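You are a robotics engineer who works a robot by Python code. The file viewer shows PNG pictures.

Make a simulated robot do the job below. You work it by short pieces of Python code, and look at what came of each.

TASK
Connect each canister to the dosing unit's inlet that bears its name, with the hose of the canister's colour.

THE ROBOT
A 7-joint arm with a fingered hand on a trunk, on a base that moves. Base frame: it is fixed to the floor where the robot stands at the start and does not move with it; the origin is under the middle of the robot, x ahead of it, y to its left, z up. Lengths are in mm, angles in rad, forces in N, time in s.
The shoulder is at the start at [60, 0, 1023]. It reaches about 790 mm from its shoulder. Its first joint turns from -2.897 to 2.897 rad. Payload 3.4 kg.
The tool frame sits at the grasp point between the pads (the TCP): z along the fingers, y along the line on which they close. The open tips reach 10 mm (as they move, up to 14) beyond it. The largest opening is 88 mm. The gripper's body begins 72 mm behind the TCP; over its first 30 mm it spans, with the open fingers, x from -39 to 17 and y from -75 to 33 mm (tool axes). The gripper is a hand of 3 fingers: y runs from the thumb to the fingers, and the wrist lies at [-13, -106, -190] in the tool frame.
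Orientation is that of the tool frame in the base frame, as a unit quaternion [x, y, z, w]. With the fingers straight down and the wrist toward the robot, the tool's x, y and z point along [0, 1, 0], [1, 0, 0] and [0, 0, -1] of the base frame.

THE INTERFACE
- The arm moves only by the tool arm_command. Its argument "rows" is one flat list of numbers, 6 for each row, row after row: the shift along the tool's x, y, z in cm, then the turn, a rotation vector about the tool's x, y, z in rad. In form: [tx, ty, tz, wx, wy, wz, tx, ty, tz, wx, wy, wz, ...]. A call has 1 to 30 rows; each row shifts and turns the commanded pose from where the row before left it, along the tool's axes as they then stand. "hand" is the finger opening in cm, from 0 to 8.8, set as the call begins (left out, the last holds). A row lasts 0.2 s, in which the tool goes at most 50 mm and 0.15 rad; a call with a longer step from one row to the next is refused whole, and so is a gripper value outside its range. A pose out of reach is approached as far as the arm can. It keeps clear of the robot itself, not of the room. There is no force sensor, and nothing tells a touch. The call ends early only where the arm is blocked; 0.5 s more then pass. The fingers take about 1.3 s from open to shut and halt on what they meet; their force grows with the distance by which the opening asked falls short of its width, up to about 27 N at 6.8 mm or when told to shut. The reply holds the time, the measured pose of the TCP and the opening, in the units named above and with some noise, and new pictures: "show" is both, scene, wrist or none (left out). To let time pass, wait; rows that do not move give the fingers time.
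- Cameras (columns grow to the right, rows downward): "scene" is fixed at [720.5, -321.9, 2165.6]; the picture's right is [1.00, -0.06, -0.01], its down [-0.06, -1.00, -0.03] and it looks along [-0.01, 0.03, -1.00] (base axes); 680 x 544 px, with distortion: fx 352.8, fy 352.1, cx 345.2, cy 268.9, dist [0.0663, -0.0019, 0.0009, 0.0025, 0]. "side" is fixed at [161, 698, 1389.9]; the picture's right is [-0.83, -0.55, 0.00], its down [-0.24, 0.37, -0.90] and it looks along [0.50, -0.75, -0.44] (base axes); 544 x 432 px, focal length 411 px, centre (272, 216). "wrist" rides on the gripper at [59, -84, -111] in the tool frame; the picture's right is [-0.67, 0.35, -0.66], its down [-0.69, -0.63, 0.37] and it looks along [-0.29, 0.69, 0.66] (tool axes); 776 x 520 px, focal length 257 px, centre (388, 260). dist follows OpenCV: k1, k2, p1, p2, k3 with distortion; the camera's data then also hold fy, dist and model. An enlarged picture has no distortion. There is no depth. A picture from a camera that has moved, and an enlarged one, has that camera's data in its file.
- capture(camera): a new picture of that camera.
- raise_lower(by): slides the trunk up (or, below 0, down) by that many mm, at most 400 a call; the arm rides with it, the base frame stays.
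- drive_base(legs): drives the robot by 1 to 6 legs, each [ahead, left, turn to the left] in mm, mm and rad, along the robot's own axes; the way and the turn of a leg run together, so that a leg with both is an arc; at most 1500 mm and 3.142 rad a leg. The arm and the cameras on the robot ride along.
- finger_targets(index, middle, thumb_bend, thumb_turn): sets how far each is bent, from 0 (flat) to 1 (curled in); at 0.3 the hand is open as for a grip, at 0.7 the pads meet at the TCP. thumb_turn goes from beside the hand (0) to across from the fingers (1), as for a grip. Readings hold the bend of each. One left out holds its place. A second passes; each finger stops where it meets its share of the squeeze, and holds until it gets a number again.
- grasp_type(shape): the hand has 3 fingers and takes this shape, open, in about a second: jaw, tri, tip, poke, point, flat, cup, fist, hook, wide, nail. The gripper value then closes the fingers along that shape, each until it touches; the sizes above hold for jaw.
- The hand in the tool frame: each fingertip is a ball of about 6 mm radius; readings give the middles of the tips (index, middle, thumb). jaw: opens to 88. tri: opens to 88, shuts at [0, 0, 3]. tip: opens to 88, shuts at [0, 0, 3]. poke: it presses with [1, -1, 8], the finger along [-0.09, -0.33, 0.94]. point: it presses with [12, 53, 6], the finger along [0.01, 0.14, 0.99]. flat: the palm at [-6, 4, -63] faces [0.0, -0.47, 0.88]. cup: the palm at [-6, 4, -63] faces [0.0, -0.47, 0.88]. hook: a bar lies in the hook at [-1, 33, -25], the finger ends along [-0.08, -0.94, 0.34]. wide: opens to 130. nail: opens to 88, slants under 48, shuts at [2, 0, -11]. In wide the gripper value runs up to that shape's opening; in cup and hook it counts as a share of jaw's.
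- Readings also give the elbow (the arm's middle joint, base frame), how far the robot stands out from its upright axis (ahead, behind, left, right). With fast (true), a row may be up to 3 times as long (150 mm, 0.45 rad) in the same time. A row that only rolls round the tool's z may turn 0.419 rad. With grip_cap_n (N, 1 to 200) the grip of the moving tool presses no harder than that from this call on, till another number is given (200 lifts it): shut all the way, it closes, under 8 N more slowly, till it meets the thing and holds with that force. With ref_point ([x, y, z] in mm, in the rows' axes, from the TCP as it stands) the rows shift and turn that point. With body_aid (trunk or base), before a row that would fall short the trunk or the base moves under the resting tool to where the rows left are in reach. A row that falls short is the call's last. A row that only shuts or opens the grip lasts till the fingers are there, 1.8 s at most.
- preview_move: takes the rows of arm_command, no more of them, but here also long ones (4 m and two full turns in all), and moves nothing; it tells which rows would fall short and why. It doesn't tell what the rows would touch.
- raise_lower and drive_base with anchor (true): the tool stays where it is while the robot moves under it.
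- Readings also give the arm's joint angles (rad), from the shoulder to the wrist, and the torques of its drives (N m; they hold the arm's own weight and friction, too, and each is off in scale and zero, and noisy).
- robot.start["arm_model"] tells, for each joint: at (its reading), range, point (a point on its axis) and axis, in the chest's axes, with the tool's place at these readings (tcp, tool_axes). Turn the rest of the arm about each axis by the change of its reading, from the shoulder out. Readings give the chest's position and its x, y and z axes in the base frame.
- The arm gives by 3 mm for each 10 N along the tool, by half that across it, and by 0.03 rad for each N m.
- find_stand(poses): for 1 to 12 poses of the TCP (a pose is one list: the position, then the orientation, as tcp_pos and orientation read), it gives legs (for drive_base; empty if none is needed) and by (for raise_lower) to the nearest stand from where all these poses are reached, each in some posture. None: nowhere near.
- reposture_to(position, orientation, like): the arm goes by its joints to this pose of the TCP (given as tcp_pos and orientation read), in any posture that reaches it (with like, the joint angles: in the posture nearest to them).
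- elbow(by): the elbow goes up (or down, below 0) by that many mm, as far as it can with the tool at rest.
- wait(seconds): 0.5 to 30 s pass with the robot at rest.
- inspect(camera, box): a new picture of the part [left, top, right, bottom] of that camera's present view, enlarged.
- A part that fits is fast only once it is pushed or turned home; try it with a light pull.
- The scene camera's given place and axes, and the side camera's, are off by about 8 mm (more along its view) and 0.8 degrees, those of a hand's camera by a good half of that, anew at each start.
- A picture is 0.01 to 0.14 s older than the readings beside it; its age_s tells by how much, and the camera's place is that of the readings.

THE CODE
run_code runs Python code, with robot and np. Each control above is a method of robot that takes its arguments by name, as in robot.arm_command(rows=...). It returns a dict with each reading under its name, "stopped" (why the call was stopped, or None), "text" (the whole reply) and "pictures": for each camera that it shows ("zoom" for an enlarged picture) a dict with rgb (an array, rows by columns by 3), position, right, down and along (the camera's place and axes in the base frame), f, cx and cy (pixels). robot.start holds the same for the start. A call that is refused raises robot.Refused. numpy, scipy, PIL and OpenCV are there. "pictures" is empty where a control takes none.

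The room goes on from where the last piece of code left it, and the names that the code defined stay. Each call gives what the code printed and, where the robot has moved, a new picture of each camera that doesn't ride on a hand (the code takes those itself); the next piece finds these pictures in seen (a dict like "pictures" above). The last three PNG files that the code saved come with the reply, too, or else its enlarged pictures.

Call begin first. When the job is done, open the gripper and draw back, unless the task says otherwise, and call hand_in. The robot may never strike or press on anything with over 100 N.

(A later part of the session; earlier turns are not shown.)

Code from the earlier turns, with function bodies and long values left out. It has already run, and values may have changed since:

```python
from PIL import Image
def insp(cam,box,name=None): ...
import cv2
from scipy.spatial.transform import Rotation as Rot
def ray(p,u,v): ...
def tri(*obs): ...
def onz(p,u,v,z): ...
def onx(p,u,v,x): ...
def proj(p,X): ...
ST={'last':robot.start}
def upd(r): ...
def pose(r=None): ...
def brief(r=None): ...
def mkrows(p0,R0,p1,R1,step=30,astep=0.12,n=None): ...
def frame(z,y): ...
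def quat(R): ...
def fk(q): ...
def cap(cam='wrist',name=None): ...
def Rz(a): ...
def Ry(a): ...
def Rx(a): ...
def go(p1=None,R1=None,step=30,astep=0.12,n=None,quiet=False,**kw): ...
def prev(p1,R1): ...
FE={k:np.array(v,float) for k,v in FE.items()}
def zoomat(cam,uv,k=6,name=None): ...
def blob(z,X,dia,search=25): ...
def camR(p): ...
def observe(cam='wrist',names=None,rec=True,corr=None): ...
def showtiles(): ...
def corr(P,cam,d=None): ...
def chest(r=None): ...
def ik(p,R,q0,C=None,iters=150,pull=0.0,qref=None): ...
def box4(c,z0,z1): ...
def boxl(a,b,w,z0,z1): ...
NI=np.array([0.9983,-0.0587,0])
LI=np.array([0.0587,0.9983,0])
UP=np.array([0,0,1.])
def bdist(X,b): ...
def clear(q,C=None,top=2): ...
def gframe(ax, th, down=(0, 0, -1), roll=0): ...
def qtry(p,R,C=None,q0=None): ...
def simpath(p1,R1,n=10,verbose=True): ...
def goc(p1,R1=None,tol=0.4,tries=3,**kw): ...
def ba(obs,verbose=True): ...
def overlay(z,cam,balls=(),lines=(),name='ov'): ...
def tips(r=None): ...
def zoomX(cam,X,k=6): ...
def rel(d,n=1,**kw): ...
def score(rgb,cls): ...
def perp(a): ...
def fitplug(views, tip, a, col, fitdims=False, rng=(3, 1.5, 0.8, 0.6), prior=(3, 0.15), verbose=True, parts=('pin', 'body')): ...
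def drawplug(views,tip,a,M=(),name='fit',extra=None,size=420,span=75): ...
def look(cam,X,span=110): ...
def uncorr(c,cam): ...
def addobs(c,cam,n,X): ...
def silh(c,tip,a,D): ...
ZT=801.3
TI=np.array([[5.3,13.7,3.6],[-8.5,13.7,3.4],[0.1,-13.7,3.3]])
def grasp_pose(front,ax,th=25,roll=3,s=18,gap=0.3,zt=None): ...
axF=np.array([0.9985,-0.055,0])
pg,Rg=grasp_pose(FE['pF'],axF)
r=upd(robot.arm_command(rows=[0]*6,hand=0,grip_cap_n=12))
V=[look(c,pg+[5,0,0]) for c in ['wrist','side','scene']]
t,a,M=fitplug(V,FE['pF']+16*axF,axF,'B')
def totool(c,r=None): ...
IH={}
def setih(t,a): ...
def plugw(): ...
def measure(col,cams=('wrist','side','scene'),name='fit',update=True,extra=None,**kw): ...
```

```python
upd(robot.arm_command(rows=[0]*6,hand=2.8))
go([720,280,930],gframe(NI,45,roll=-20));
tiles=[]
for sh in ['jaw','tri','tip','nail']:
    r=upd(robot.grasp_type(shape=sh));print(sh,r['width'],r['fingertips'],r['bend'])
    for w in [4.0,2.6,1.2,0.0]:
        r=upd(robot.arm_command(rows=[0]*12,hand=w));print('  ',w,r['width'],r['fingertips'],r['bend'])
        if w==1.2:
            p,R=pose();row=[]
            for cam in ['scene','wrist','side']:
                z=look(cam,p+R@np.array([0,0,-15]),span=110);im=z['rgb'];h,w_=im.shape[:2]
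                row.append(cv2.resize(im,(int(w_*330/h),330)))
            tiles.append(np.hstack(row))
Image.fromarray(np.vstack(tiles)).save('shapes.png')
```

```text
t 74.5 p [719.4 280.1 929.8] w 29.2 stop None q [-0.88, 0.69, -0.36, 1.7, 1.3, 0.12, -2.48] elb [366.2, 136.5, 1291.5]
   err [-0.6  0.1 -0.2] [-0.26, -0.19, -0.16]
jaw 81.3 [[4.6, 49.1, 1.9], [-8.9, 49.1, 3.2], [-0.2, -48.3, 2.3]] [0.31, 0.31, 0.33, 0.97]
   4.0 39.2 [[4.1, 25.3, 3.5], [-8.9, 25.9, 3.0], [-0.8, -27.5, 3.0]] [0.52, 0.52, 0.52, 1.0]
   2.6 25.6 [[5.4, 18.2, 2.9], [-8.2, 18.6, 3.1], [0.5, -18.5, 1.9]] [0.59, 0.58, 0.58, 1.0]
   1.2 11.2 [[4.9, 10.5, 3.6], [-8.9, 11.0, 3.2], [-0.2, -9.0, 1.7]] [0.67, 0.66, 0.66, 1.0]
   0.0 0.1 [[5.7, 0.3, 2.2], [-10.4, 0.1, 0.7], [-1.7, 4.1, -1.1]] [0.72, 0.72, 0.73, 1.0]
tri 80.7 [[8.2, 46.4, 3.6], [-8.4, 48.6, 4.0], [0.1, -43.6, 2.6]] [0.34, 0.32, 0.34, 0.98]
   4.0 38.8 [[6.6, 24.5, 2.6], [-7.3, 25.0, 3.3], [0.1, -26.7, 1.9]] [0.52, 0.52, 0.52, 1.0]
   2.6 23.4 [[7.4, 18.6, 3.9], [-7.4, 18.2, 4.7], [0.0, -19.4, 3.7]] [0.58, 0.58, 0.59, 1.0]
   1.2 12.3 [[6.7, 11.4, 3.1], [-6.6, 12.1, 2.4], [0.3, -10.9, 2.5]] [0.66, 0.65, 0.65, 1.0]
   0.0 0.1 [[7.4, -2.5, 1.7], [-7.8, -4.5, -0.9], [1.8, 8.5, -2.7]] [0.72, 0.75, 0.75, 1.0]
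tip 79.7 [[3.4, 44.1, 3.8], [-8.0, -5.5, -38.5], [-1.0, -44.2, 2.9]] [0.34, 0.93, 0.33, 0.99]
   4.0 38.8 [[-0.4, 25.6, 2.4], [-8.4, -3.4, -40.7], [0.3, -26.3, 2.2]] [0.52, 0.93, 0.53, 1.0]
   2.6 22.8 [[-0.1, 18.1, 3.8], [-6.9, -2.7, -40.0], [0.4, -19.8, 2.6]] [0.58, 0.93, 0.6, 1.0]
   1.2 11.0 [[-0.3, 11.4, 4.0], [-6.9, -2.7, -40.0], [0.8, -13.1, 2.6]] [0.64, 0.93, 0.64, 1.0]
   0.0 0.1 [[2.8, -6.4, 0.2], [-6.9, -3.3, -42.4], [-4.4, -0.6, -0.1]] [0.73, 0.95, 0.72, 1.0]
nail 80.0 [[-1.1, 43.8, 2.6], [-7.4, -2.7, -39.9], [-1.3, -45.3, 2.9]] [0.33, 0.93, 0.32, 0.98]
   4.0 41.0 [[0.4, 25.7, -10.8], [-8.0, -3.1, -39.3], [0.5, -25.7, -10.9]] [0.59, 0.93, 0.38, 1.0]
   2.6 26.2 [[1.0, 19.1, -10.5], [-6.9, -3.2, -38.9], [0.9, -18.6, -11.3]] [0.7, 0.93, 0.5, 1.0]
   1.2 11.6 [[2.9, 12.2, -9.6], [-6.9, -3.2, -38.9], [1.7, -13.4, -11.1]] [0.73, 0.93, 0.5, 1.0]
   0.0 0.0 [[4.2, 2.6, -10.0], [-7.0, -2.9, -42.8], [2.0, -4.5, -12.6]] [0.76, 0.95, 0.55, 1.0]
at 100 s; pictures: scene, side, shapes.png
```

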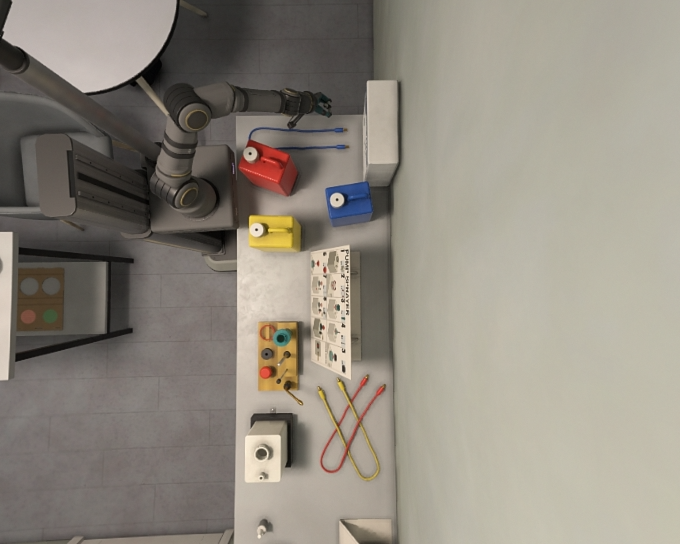

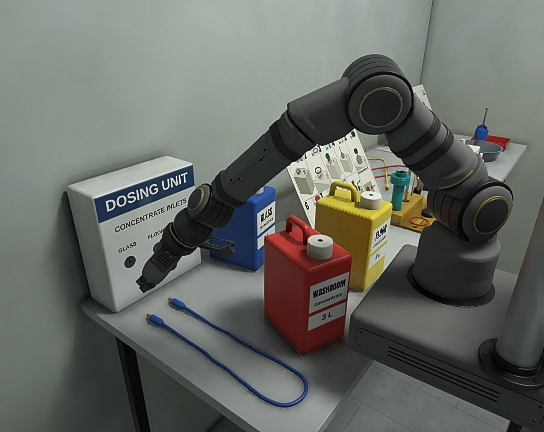

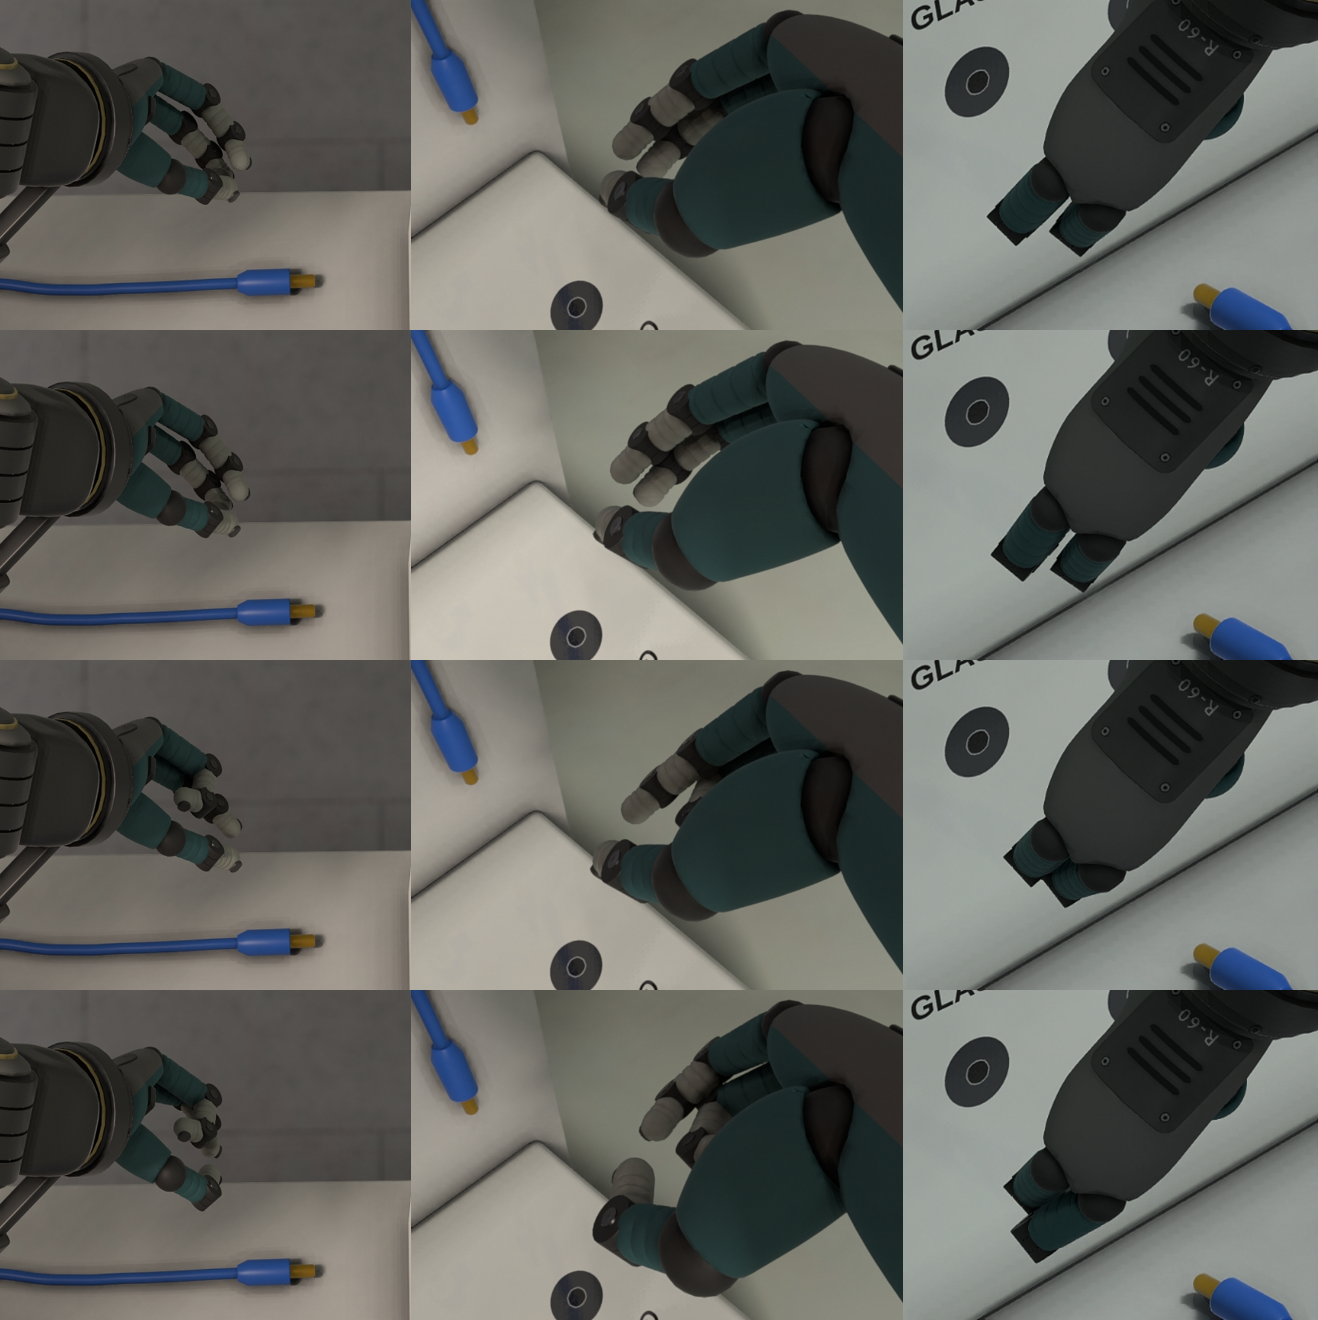

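```python
upd(robot.grasp_type(shape='tri'));upd(robot.arm_command(rows=[0]*6,hand=3.0))
def locate(col,tip0,a0,cams=('wrist','side','scene'),name='fit',**kw):
    V=[look(c,np.array(tip0)-20*np.array(a0),span=120) for c in cams]
    t,a,M=fitplug(V,tip0,a0,col,rng=(6,4,3,1.5,0.8,0.6),prior=(6,0.2),**kw);drawplug(V,t,a,M,name,span=90);return t,a
zz=look('scene',[760,275,809],span=150);Image.fromarray(zz['rgb']).save('a.png')
def findpins(c,z=809):
    m=(score(c['rgb'],'brass')>0.6).astype(np.uint8);n,lab,st,ce=cv2.connectedComponentsWithStats(m)
    return [(onz(c,*ce[i],z),st[i,4]) for i in range(1,n) if st[i,4]>30]
pins=findpins(zz);print(pins)
pc=max([p for p in pins if p[0][1]>245],key=lambda x:x[1])[0]
t,a=locate('B',pc+8*np.array([1,0.03,0]),np.array([1,0.03,0]))
```

```text
[(array([639.5, 372.7, 809. ]), np.int32(882)), (array([762.6, 268.8, 809. ]), np.int32(877)), (array([765.3, 203.2, 809. ]), np.int32(880))]
tip [647.4 373.2 809.4] axis [0.817, 0.571, -0.075] n [0, 0, 4] med 0.09 sd [5.23, 3.9, 5.46]
at 103 s; pictures: scene, side, a.png, fit.png
```

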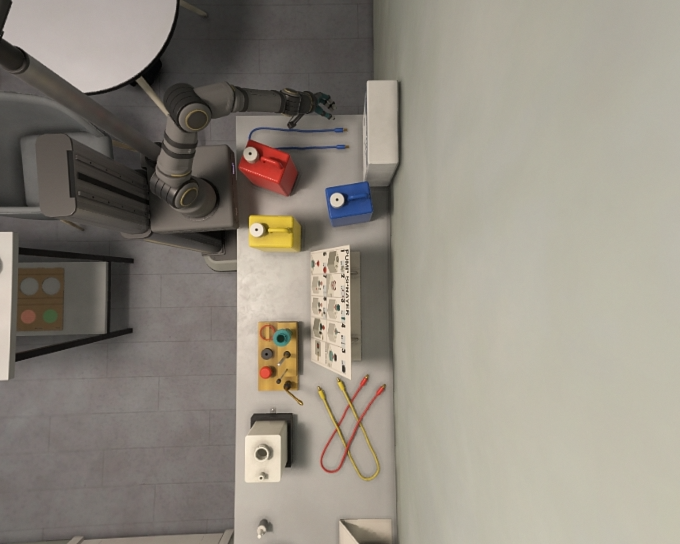

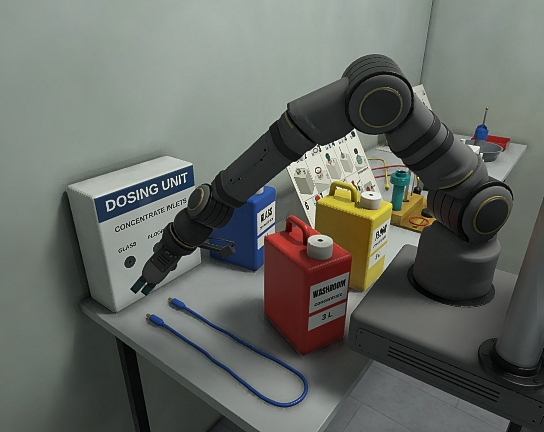

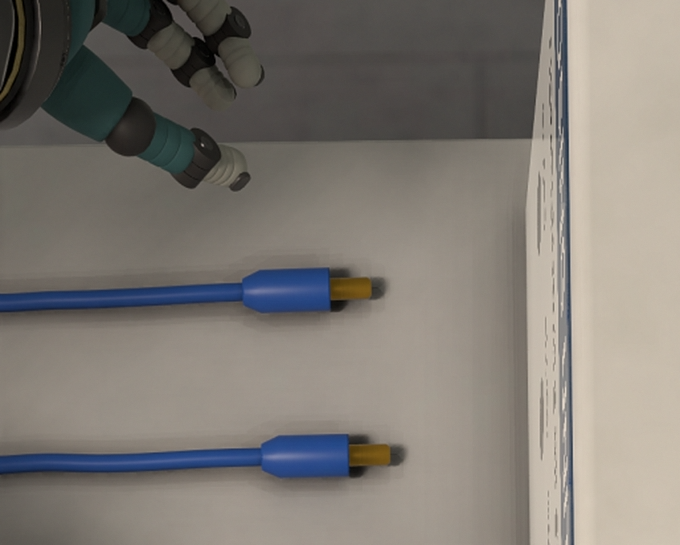

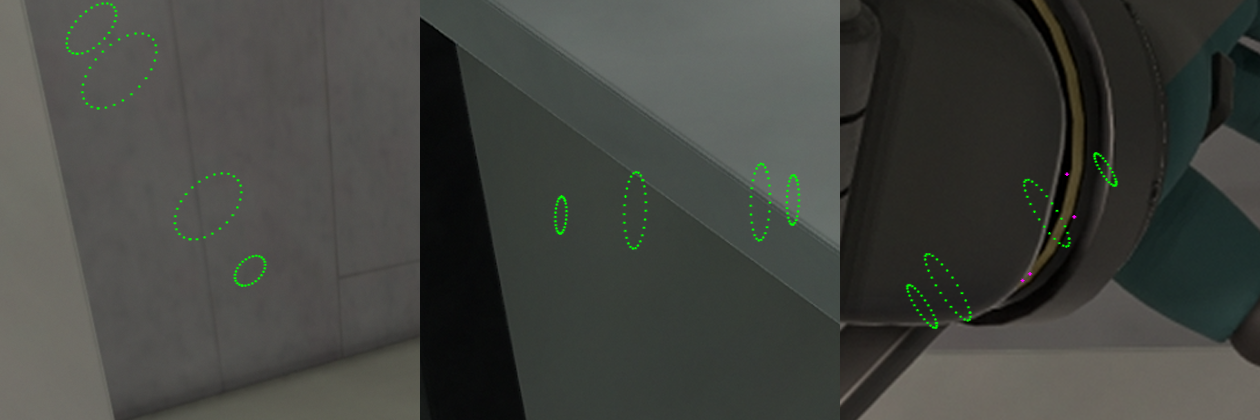

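```python
t,a=locate('B',[770.6,268.6,809],np.array([1,-0.03,0]))
a[2]=0;a/=np.linalg.norm(a)
TI=np.array([[6.9,12,3.4],[-6.9,12,3.2],[0.1,-12,2.7]])
pg,Rg=grasp_pose(t-16*a,a,th=16,roll=4,s=19,gap=-0.8);print(pg,[pg+Rg@x for x in TI])
simpath(pg+[0,0,22],Rg);simpath(pg,Rg);prev(pg,Rg)
tP,aP=t,a
```

```text
tip [770.6 268.8 808.7] axis [0.999, -0.035, -0.011] n [2, 40, 54] med 0.11 sd [0.08, 0.07, 0.11] 
[734.7 269.9 810.8] [array([729.4, 282.4, 806.5]), array([742.6, 281.6, 810.5]), array([734.9, 258.1, 807.4])]
sim q [-0.46, 1.06, -0.21, 1.34, 1.43, 0.71, -2.36] worst (34, 'table', 'h(0, -32, -15)', np.float64(1.0)) end [(34, 'table', 'h(0, -32, -15)'), (46, 'red', 'fore'), (50, 'redH', 'fore')]
sim q [-0.44, 1.11, -0.18, 1.31, 1.44, 0.68, -2.4] worst (12, 'table', 'h(0, -32, -15)', np.float64(1.0)) end [(12, 'table', 'h(0, -32, -15)'), (34, 'red', 'fore'), (40, 'redH', 'fore')]
every row is in reach
fingertips at the last pose, as now bent (base frame): [[731.0, 292.0, 808.0], [744.0, 290.0, 811.0], [736.0, 249.0, 806.0]]
at 103 s; pictures: scene, side, fit.png
```

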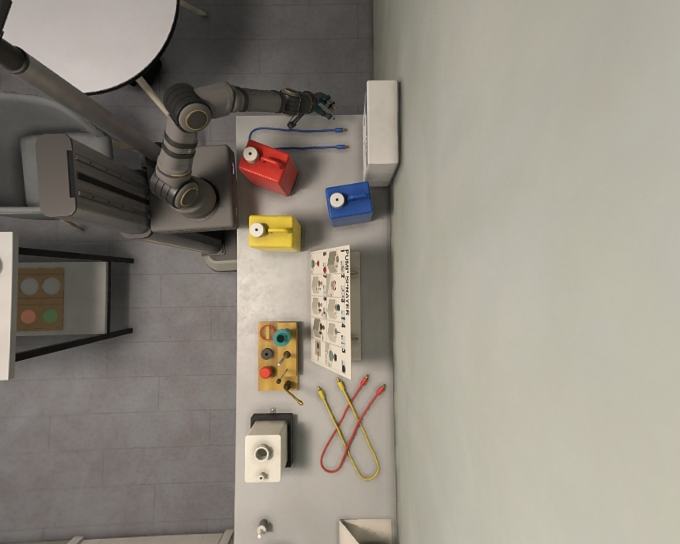

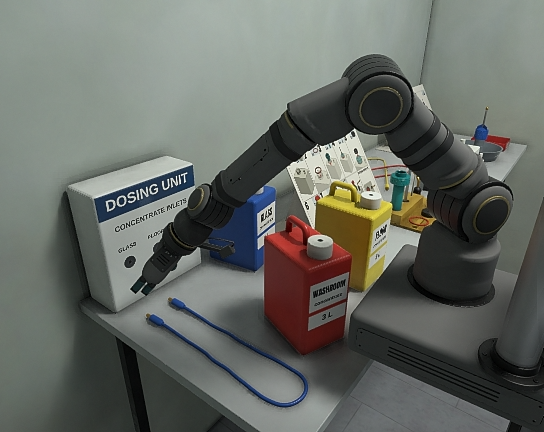

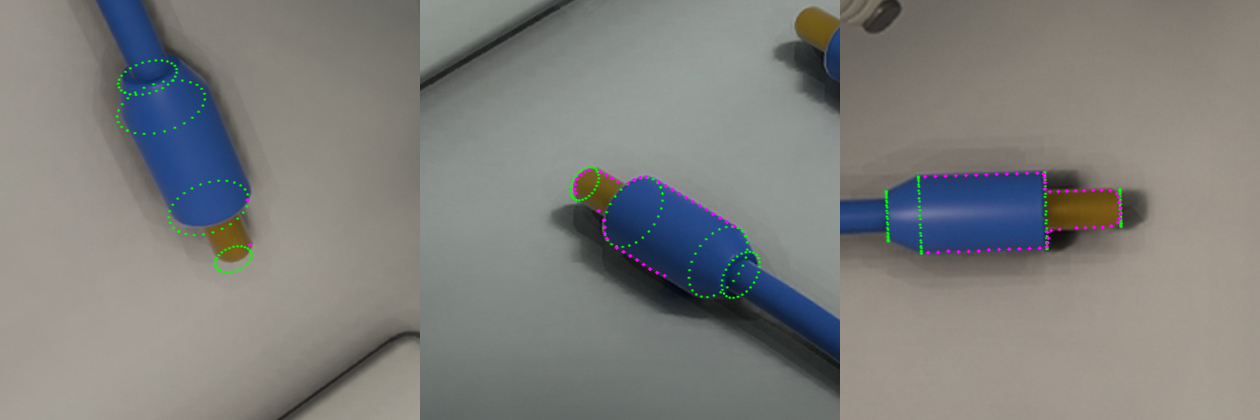

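```python
goc(pg+[0,0,22],Rg,step=25,tol=0.8,tries=2)
upd(robot.arm_command(rows=[0]*6,hand=2.4))
goc(pg+[0,0,3],Rg,step=6,tries=2,tol=0.8)
go(pg,Rg,n=2);print(tips())
r=upd(robot.arm_command(rows=[0]*12,hand=0,grip_cap_n=10));print(r['width'],r['fingertips'],r['bend']);brief();print(tips())
def strip(n,dt,name='strip',cams=('wrist',),span=60):
    rows=[]
    for i in range(n):
        if i: upd(robot.wait(seconds=dt))
        p,R=pose();col=[]
        for cam in cams:
            c=look(cam,p+R@np.array([0,0,3]),span=span+10);px=c['f']/((p-c['position'])@c['along']);ce=proj(c,p+R@np.array([0,0,3]));k=300/(span*px)
            im=cv2.warpAffine(c['rgb'],np.array([[k,0,150-k*ce[0]],[0,k,150-k*ce[1]]]),(300,300));cv2.drawMarker(im,(150,150),(0,255,0),0,10);col.append(im)
        rows.append(np.vstack(col));print(ST['last']['clock'],ST['last']['width'],ST['last']['fingertips'])
    return np.hstack(rows)
s0=strip(1,0,cams=('wrist','scene'))
rel([0,0,10],n=2);brief()
s1=strip(4,1.5,cams=('wrist','scene'));Image.fromarray(np.hstack([s0,s1])).save('strip.png')
```

```text
t 106.0 p [733.2 269.7 832.8] w 29.5 stop None q [-0.46, 1.06, -0.21, 1.35, 1.44, 0.7, -2.37] elb [456.2, 101.7, 1208.6]
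   err [-1.5 -0.2 -0. ] [-0.02, -0.04, 0.0] [(33, 'table', 'h(0, -32, -15)'), (45, 'red', 'fore')]
t 109.1 p [733.8 270.4 812.7] w 25.5 stop None q [-0.45, 1.11, -0.19, 1.31, 1.46, 0.69, -2.4] elb [463.5, 105.1, 1196.8]
   err [-0.9  0.5 -1.1] [-0.02, -0.04, 0.0] [(15, 'table', 'h(0, -32, -15)'), (35, 'red', 'fore')]
t 109.8 p [734.  270.9 811.6] w 25.5 stop None q [-0.45, 1.12, -0.19, 1.31, 1.45, 0.69, -2.4] elb [461.6, 100.0, 1195.0]
   err [-0.7  1.   0.8] [-0.02, -0.04, 0.0]
[array([728.8, 289.1, 807.4]), array([742.2, 288. , 812. ]), array([734.4, 252. , 808.4])]
13.2 [[6.8, 12.1, 2.5], [-7.7, 10.9, 3.1], [-0.4, -12.1, 1.4]] [0.65, 0.66, 0.63, 1.0]
t 111.1 p [734.1 270.7 811.5] w 13.2 stop None q [-0.45, 1.12, -0.19, 1.31, 1.45, 0.69, -2.4] elb [461.6, 100.0, 1195.0]
[array([728.7, 283.3, 808.1]), array([742.7, 281.3, 811.4]), array([734.5, 258.7, 809.4])]
111.1 13.2 [[6.8, 12.1, 2.5], [-7.7, 10.9, 3.1], [-0.4, -12.1, 1.4]]
t 111.9 p [735.7 270.9 821.3] w 12.9 stop None q [-0.45, 1.09, -0.2, 1.31, 1.44, 0.7, -2.38] elb [457.0, 103.5, 1205.4]
111.9 12.9 [[7.4, 11.3, 2.6], [-7.9, 10.4, 2.9], [-0.1, -13.4, 2.4]]
113.4 12.6 [[7.4, 11.3, 2.6], [-7.2, 10.4, 3.6], [-0.1, -13.4, 2.4]]
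114.9 12.6 [[7.4, 11.3, 2.6], [-7.2, 10.4, 3.6], [-0.1, -13.4, 2.4]]
116.4 12.6 [[7.4, 11.3, 2.6], [-7.2, 10.4, 3.6], [-0.1, -13.4, 2.4]]
at 116 s; pictures: scene, side, strip.png
```

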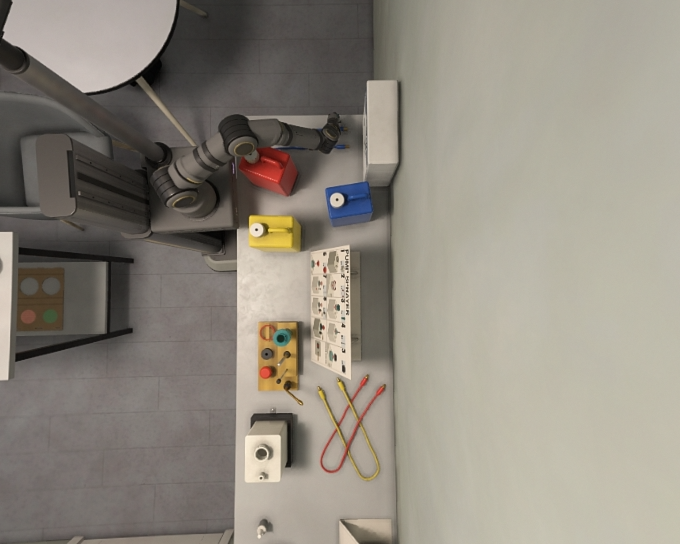

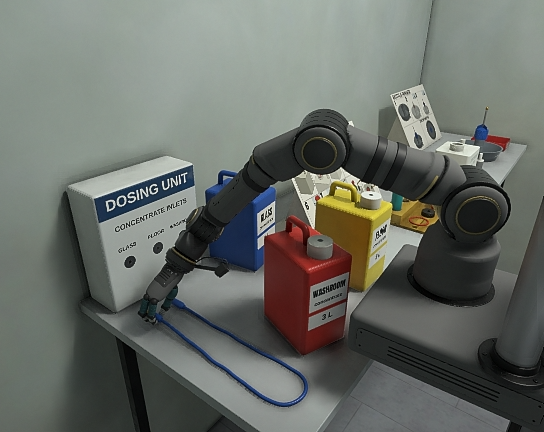

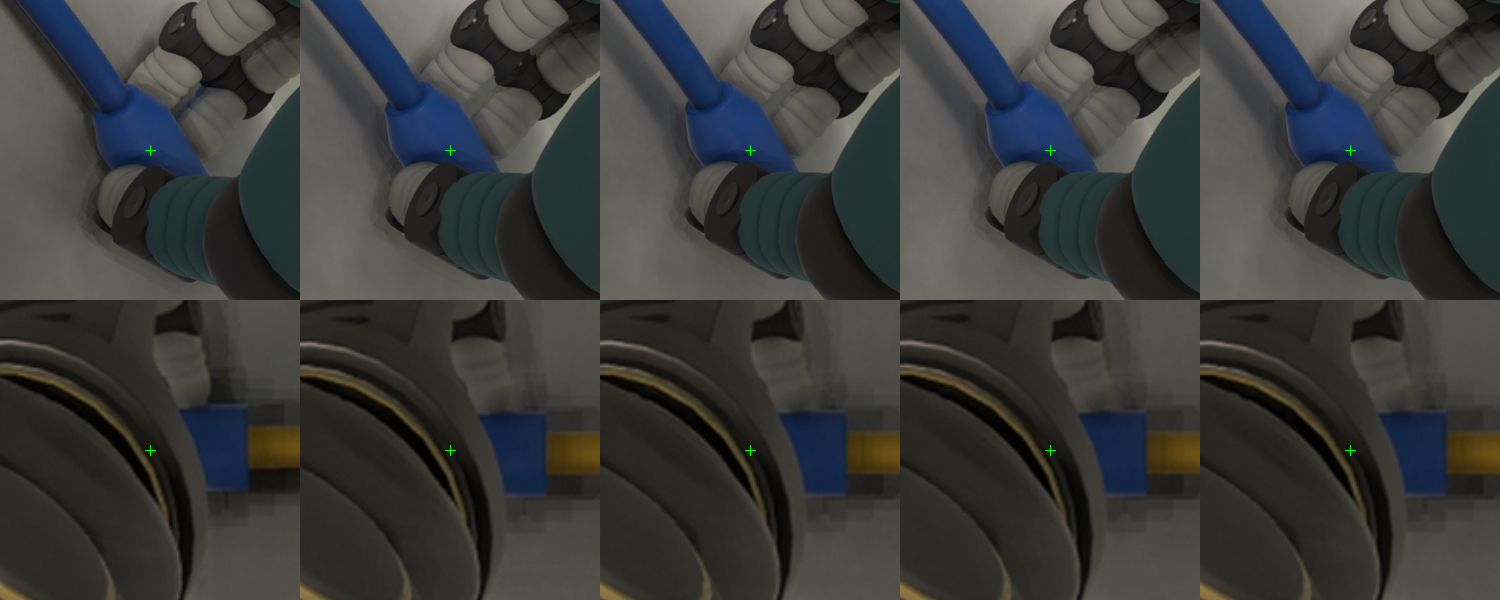

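```python
ss=[strip(1,0,cams=('wrist','scene'))]
for F in [13,16]:
    upd(robot.arm_command(rows=[0]*18,hand=0,grip_cap_n=F));ss.append(strip(2,2,cams=('wrist','scene')))
Image.fromarray(np.hstack(ss)).save('strip.png')
```

```text
116.4 12.6 [[7.4, 11.3, 2.6], [-7.2, 10.4, 3.6], [-0.1, -13.4, 2.4]]
117.1 11.6 [[7.4, 11.3, 2.6], [-7.6, 10.3, 2.7], [0.1, -11.8, 2.0]]
119.1 12.0 [[7.4, 11.3, 2.6], [-7.6, 10.3, 2.7], [0.1, -11.8, 2.0]]
119.8 11.1 [[6.5, 10.1, 2.8], [-6.8, 8.9, 2.8], [-1.5, -12.3, 1.9]]
121.8 10.0 [[6.9, 11.2, 3.0], [-7.2, 10.0, 4.5], [0.1, -12.2, 1.8]]
at 122 s; pictures: scene, side, strip.png
```

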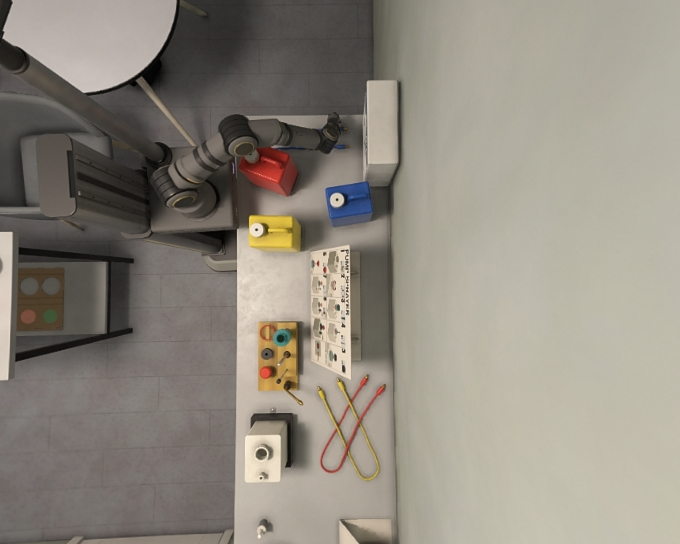

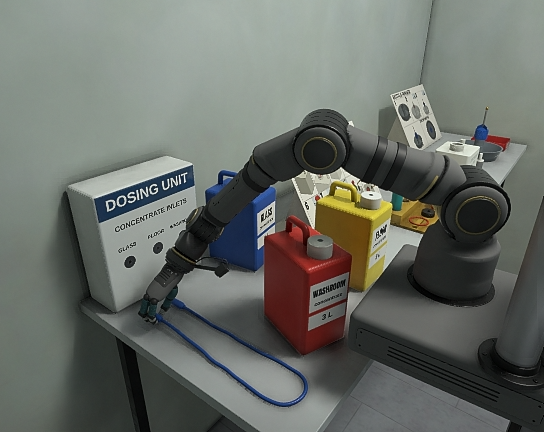

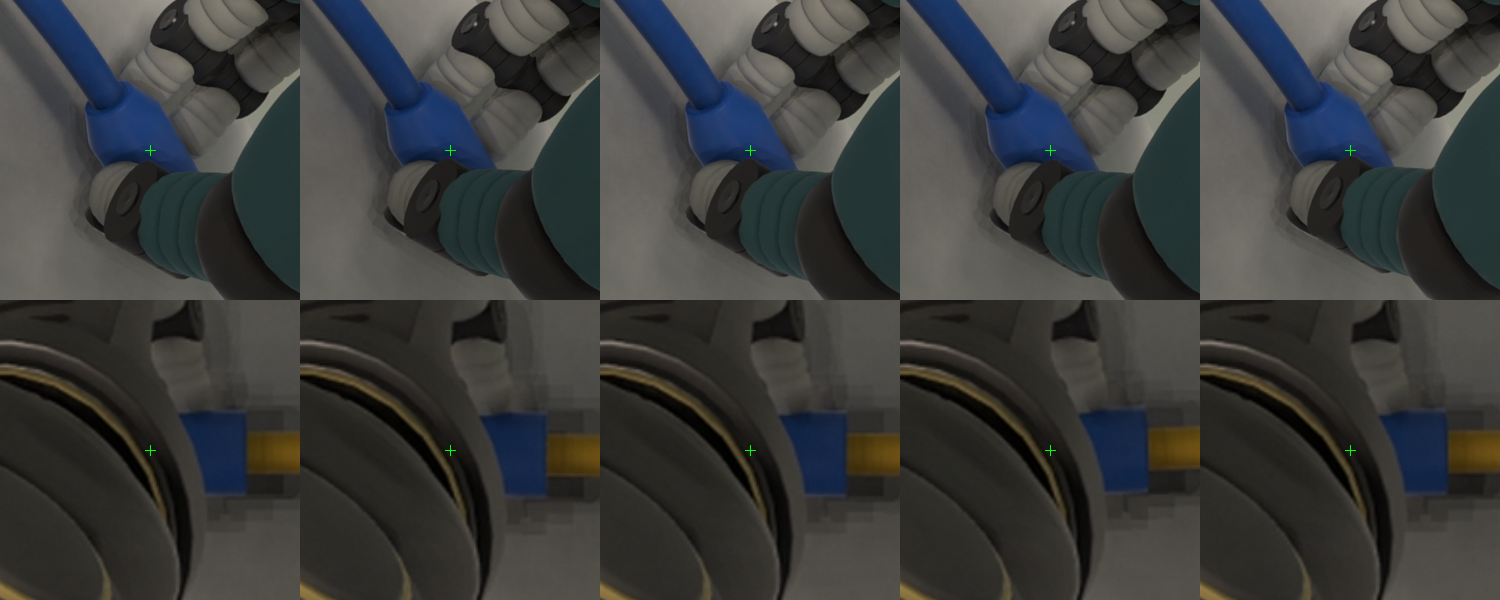

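```python
IH['t']=Rg.T@(tP-pg)+np.array([0,-1,0.5]);IH['a']=Rg.T@aP;print(IH)
def align(a_from,a_to):
    v=np.cross(a_from,a_to);s=np.linalg.norm(v)
    return np.eye(3) if s<1e-9 else Rot.from_rotvec(v/s*np.arctan2(s,a_from@a_to)).as_matrix()
def plugpose(tip,ax,Rref):
    R=align(Rref@IH['a'],np.array(ax)/np.linalg.norm(ax))@Rref
    return np.array(tip)-R@IH['t'],R
p1,R1=plugpose(FE['iG']-45*NI,NI,gframe(NI,16,roll=15))
simpath(p1,R1)
go(p1,R1,step=15,astep=0.05);print(clear(ST['last']['joint angles']))
measure('B',update=False,extra=[FE['iG']]);
```

```text
{'t': array([-34. ,  -0.9,  12.4]), 'a': array([-1. , -0. ,  0.3])}
sim q [-0.34, 0.9, -0.18, 1.41, 1.48, 0.87, -2.39] worst (31, 'table', 'h(0, -32, -15)', np.float64(0.1)) end [(54, 'red', 'h(63, -94, -120)'), (63, 'unit', 'h(-13, -52, -119)'), (70, 'blue', 'fore')]
t 123.7 p [748.6 251.1 913.2] w 10.2 stop None q [-0.34, 0.9, -0.18, 1.42, 1.48, 0.87, -2.39] elb [449.0, 68.5, 1248.0]
   err [-0.9 -1.   0.7] [-0.03, 0.07, 0.12]
[(53, 'red', 'h(63, -94, -120)'), (64, 'unit', 'h(-13, -52, -119)')]
tip [783.2 248.6 906.2] axis [0.995, -0.079, -0.061] n [10, 8, 36] med 0.11 sd [0.1, 0.24, 0.49] 
in hand [-31.5  -2.2  15.8] [-0.945, -0.037, 0.325] w 10.2 [[6.9, 11.2, 3.0], [-6.6, 10.9, 3.1], [2.1, -11.9, 2.7]]
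at 124 s; pictures: scene, side, fit.png
```

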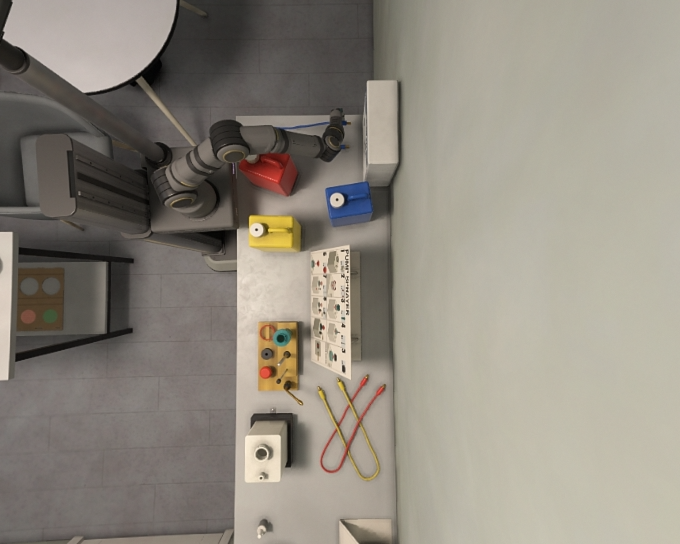

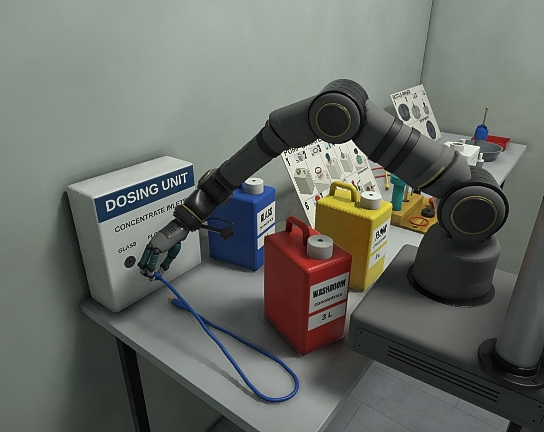

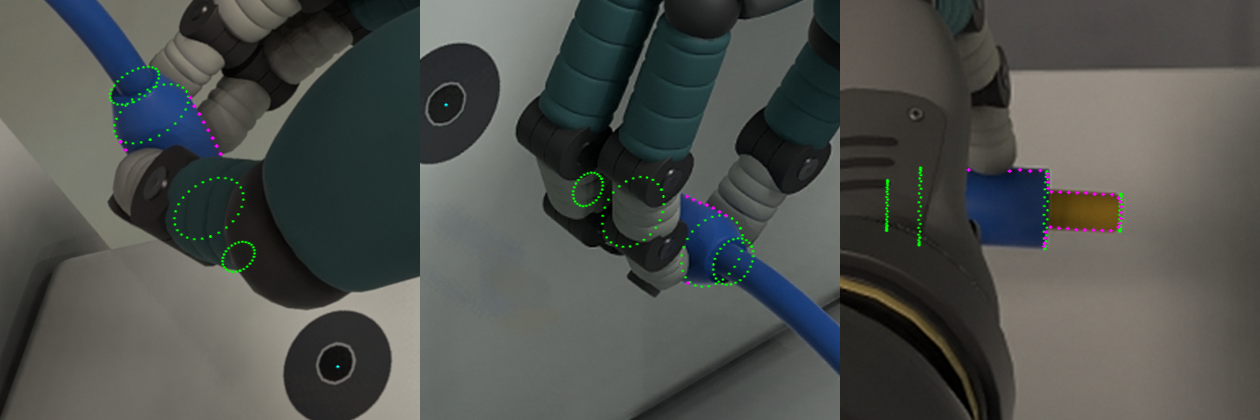

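```python
IH['t']=np.array([-32.3,-1.8,14.3]);IH['a']=np.array([-0.955,-0.03,0.295]);IH['a']/=np.linalg.norm(IH['a'])
p1,R1=plugpose(FE['iG']-35*NI,NI,gframe(NI,16,roll=0))
simpath(p1,R1)
go(p1,R1,step=15,astep=0.05);print(clear(ST['last']['joint angles']))
t,a,V=measure('B',update=False,extra=[FE['iG']])
drawplug(V[1:2],t,a,(),'side1',size=700,span=70)
```

```text
sim q [-0.51, 0.93, -0.34, 1.27, 1.2, 0.81, -2.09] worst (53, 'unit', 'h(-13, -52, -119)', np.float64(1.0)) end [(53, 'unit', 'h(-13, -52, -119)'), (73, 'red', 'h(63, -94, -120)'), (99, 'redH', 'fore')]
t 125.9 p [762.1 254.  914.6] w 10.2 stop None q [-0.5, 0.93, -0.32, 1.27, 1.2, 0.81, -2.09] elb [439.6, 100.0, 1243.4]
   err [1.6 2.  0.7] [0.52, 0.25, -0.13]
[(53, 'unit', 'h(-13, -52, -119)'), (73, 'red', 'h(63, -94, -120)')]
tip [795.6 249.9 908.1] axis [0.997, -0.066, -0.047] n [8, 11, 37] med 0.12 sd [0.1, 0.17, 0.31] 
in hand [-30.5  -3.2  15.9] [-0.942, -0.035, 0.335] w 10.2 [[6.9, 11.2, 3.0], [-6.6, 10.9, 3.1], [1.2, -11.9, 2.3]]
at 126 s; pictures: scene, side, fit.png, side1.png
```

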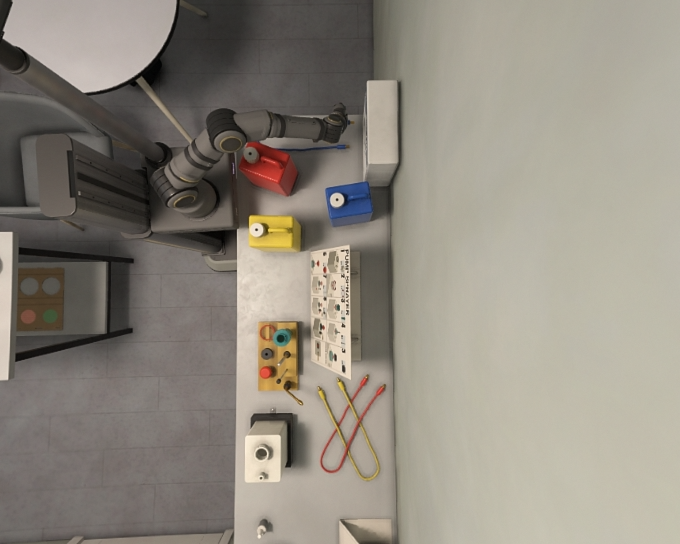

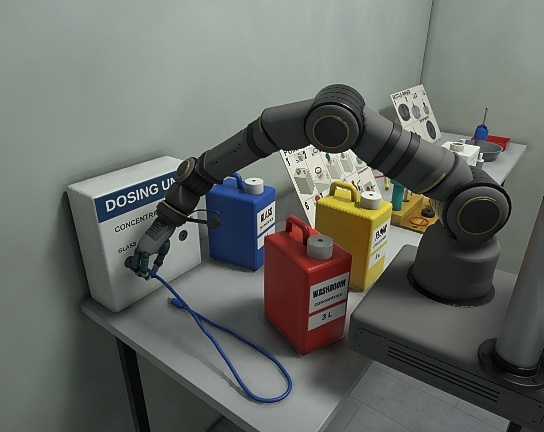

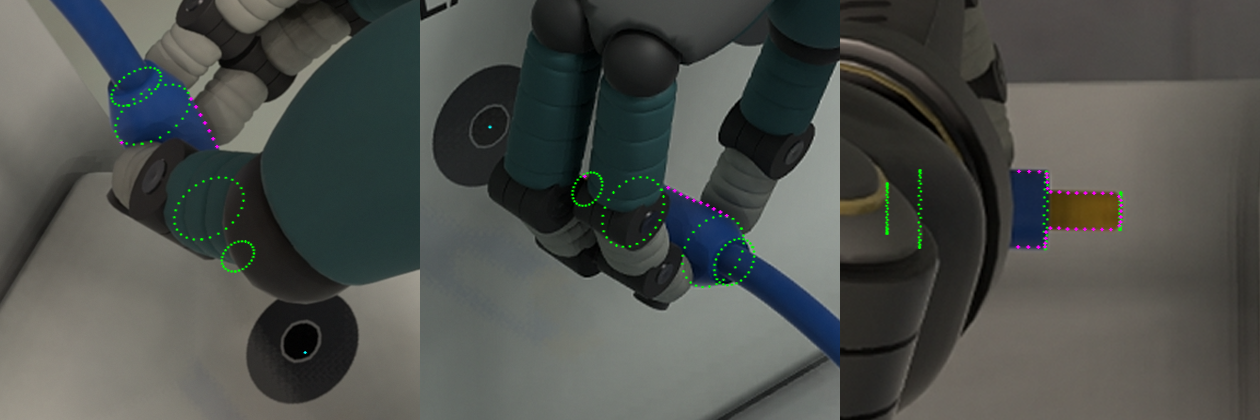

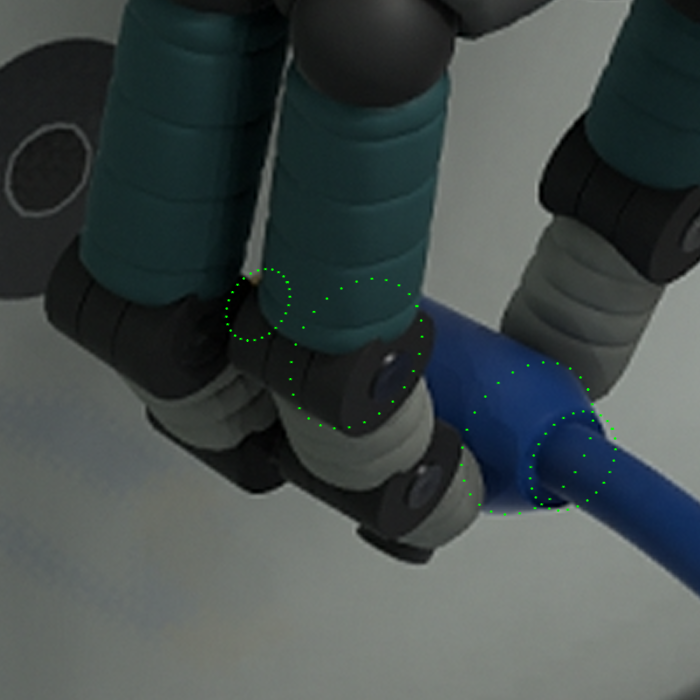

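```python
t,a,M=fitplug(V[1:],t,a,'B');setih(t,a);print(IH)
p1,R1=plugpose(FE['iG']-25*NI,NI,gframe(NI,16,roll=-8))
go(p1,R1,step=6,astep=0.03);print(clear(ST['last']['joint angles']))
t,a,V=measure('B',cams=('side','scene'),update=False,extra=[FE['iG']])
drawplug(V[:1],t,a,(),'side1',size=700,span=70)
def rep(t,a,hole,n):
    d=t-hole;u=LI if abs(n[2])<0.5 else np.array([1.,0,0]);v=np.cross(n,u)
    print('gap %.1f lat %.1f %.1f  ang %.1f %.1f'%(-d@n,d@u,d@v,np.degrees(a@u),np.degrees(a@v)))
rep(t,a,FE['iG'],NI)
```

```text
tip [795.6 249.9 908.1] axis [0.996, -0.07, -0.051] n [11, 37] med 0.12 sd [0.09, 0.18, 0.34] 
{'t': array([-30.5,  -3.2,  16. ]), 'a': array([-0.9, -0. ,  0.3])}
t 127.9 p [770.1 251.2 914.5] w 10.2 stop None q [-0.59, 0.96, -0.42, 1.19, 1.06, 0.78, -1.96] elb [435.0, 118.6, 1234.7]
   err [-1.4 -1.9  0.4] [-0.18, -0.35, -0.3]
[(49, 'unit', 'h(-13, -52, -119)'), (85, 'red', 'h(63, -94, -120)')]
tip [806.3 249.3 909.4] axis [0.999, -0.034, -0.007] n [16, 43] med 0.09 sd [0.08, 0.14, 0.27] 
in hand [-32.5  -0.3  17.3] [-0.938, -0.008, 0.347] w 10.4 [[6.9, 11.2, 3.0], [-6.6, 10.9, 3.1], [0.2, -11.9, 2.0]]
gap 24.2 lat 0.8 -0.3  ang 1.4 -0.4
at 129 s; pictures: scene, side, fit.png, side1.png
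```

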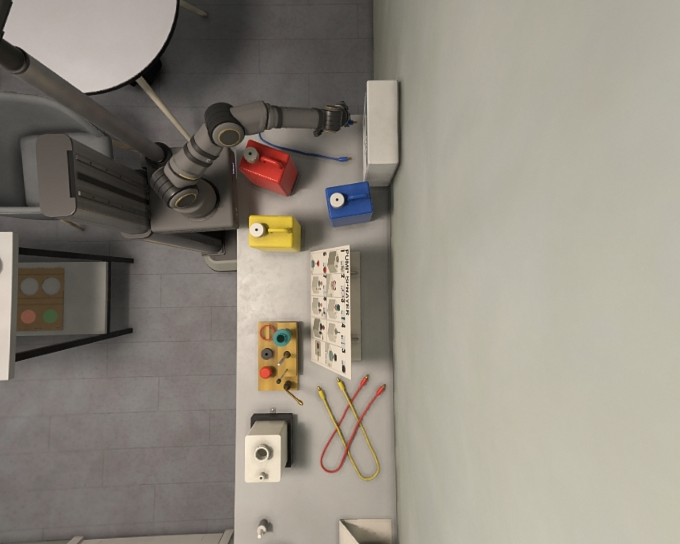

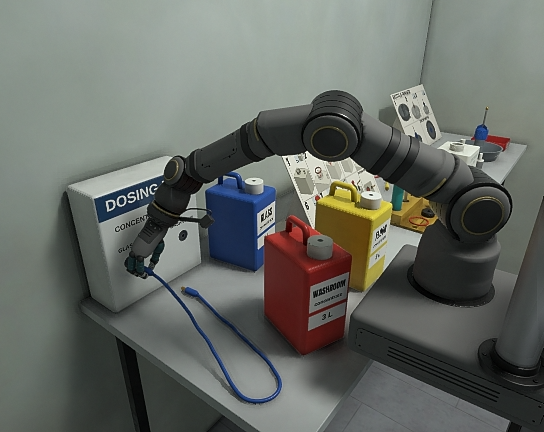

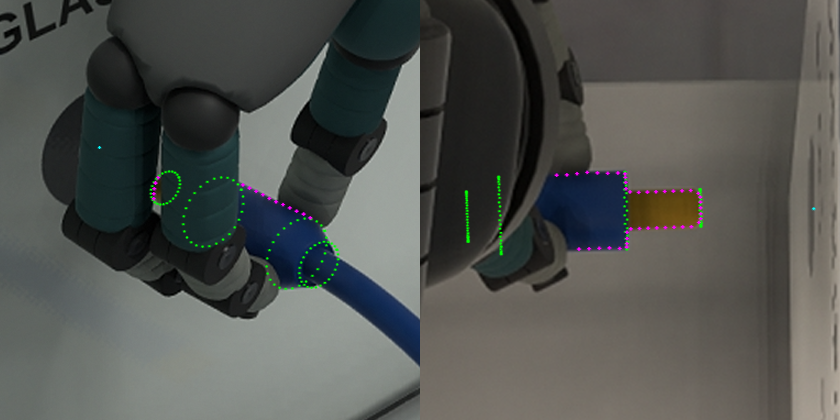

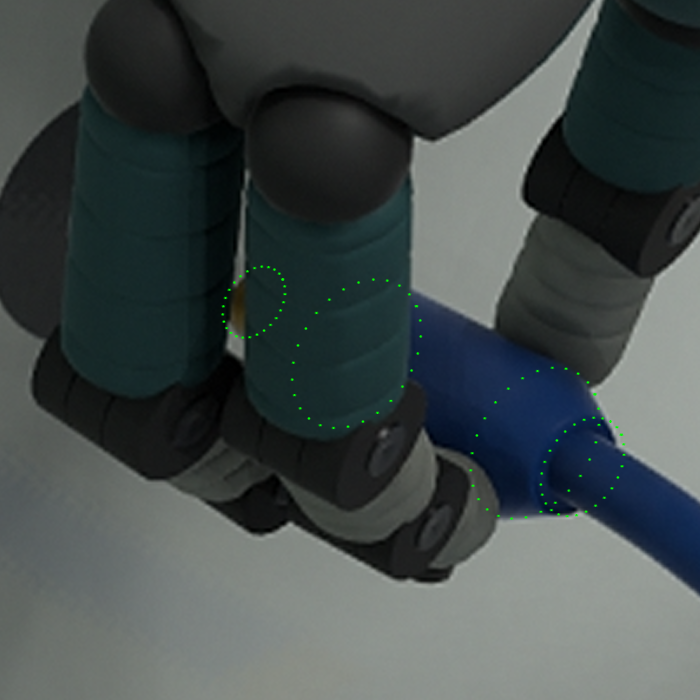

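```python
tl=[];ZI={}
for n in ['iG','iF','iW']:
    c=look('scene',FE[n],span=60);ZI[n]=c;ce=proj(c,FE[n]);k=4.5
    A=np.array([[k*2,0,200-2*k*ce[0]],[0,k,300-k*ce[1]]]);im=cv2.warpAffine(c['rgb'],A,(400,600),flags=cv2.INTER_CUBIC)
    im=np.clip((im.astype(float)-30)*2.2,0,255).astype(np.uint8)
    for th in np.linspace(0,2*np.pi,25):
        uv=A@np.r_[proj(c,FE[n]+13*(LI*np.cos(th)+UP*np.sin(th))),1];cv2.circle(im,(int(uv[0]),int(uv[1])),1,(0,255,0),-1)
    tl.append(im);print(c['f']/((FE[n]-c['position'])@c['along'])*k,'px/mm')
Image.fromarray(np.hstack(tl)).save('a.png')
```

```text
12.532342463661326 px/mm
12.530990375148082 px/mm
12.502197427574334 px/mm
at 129 s; pictures: a.png
```

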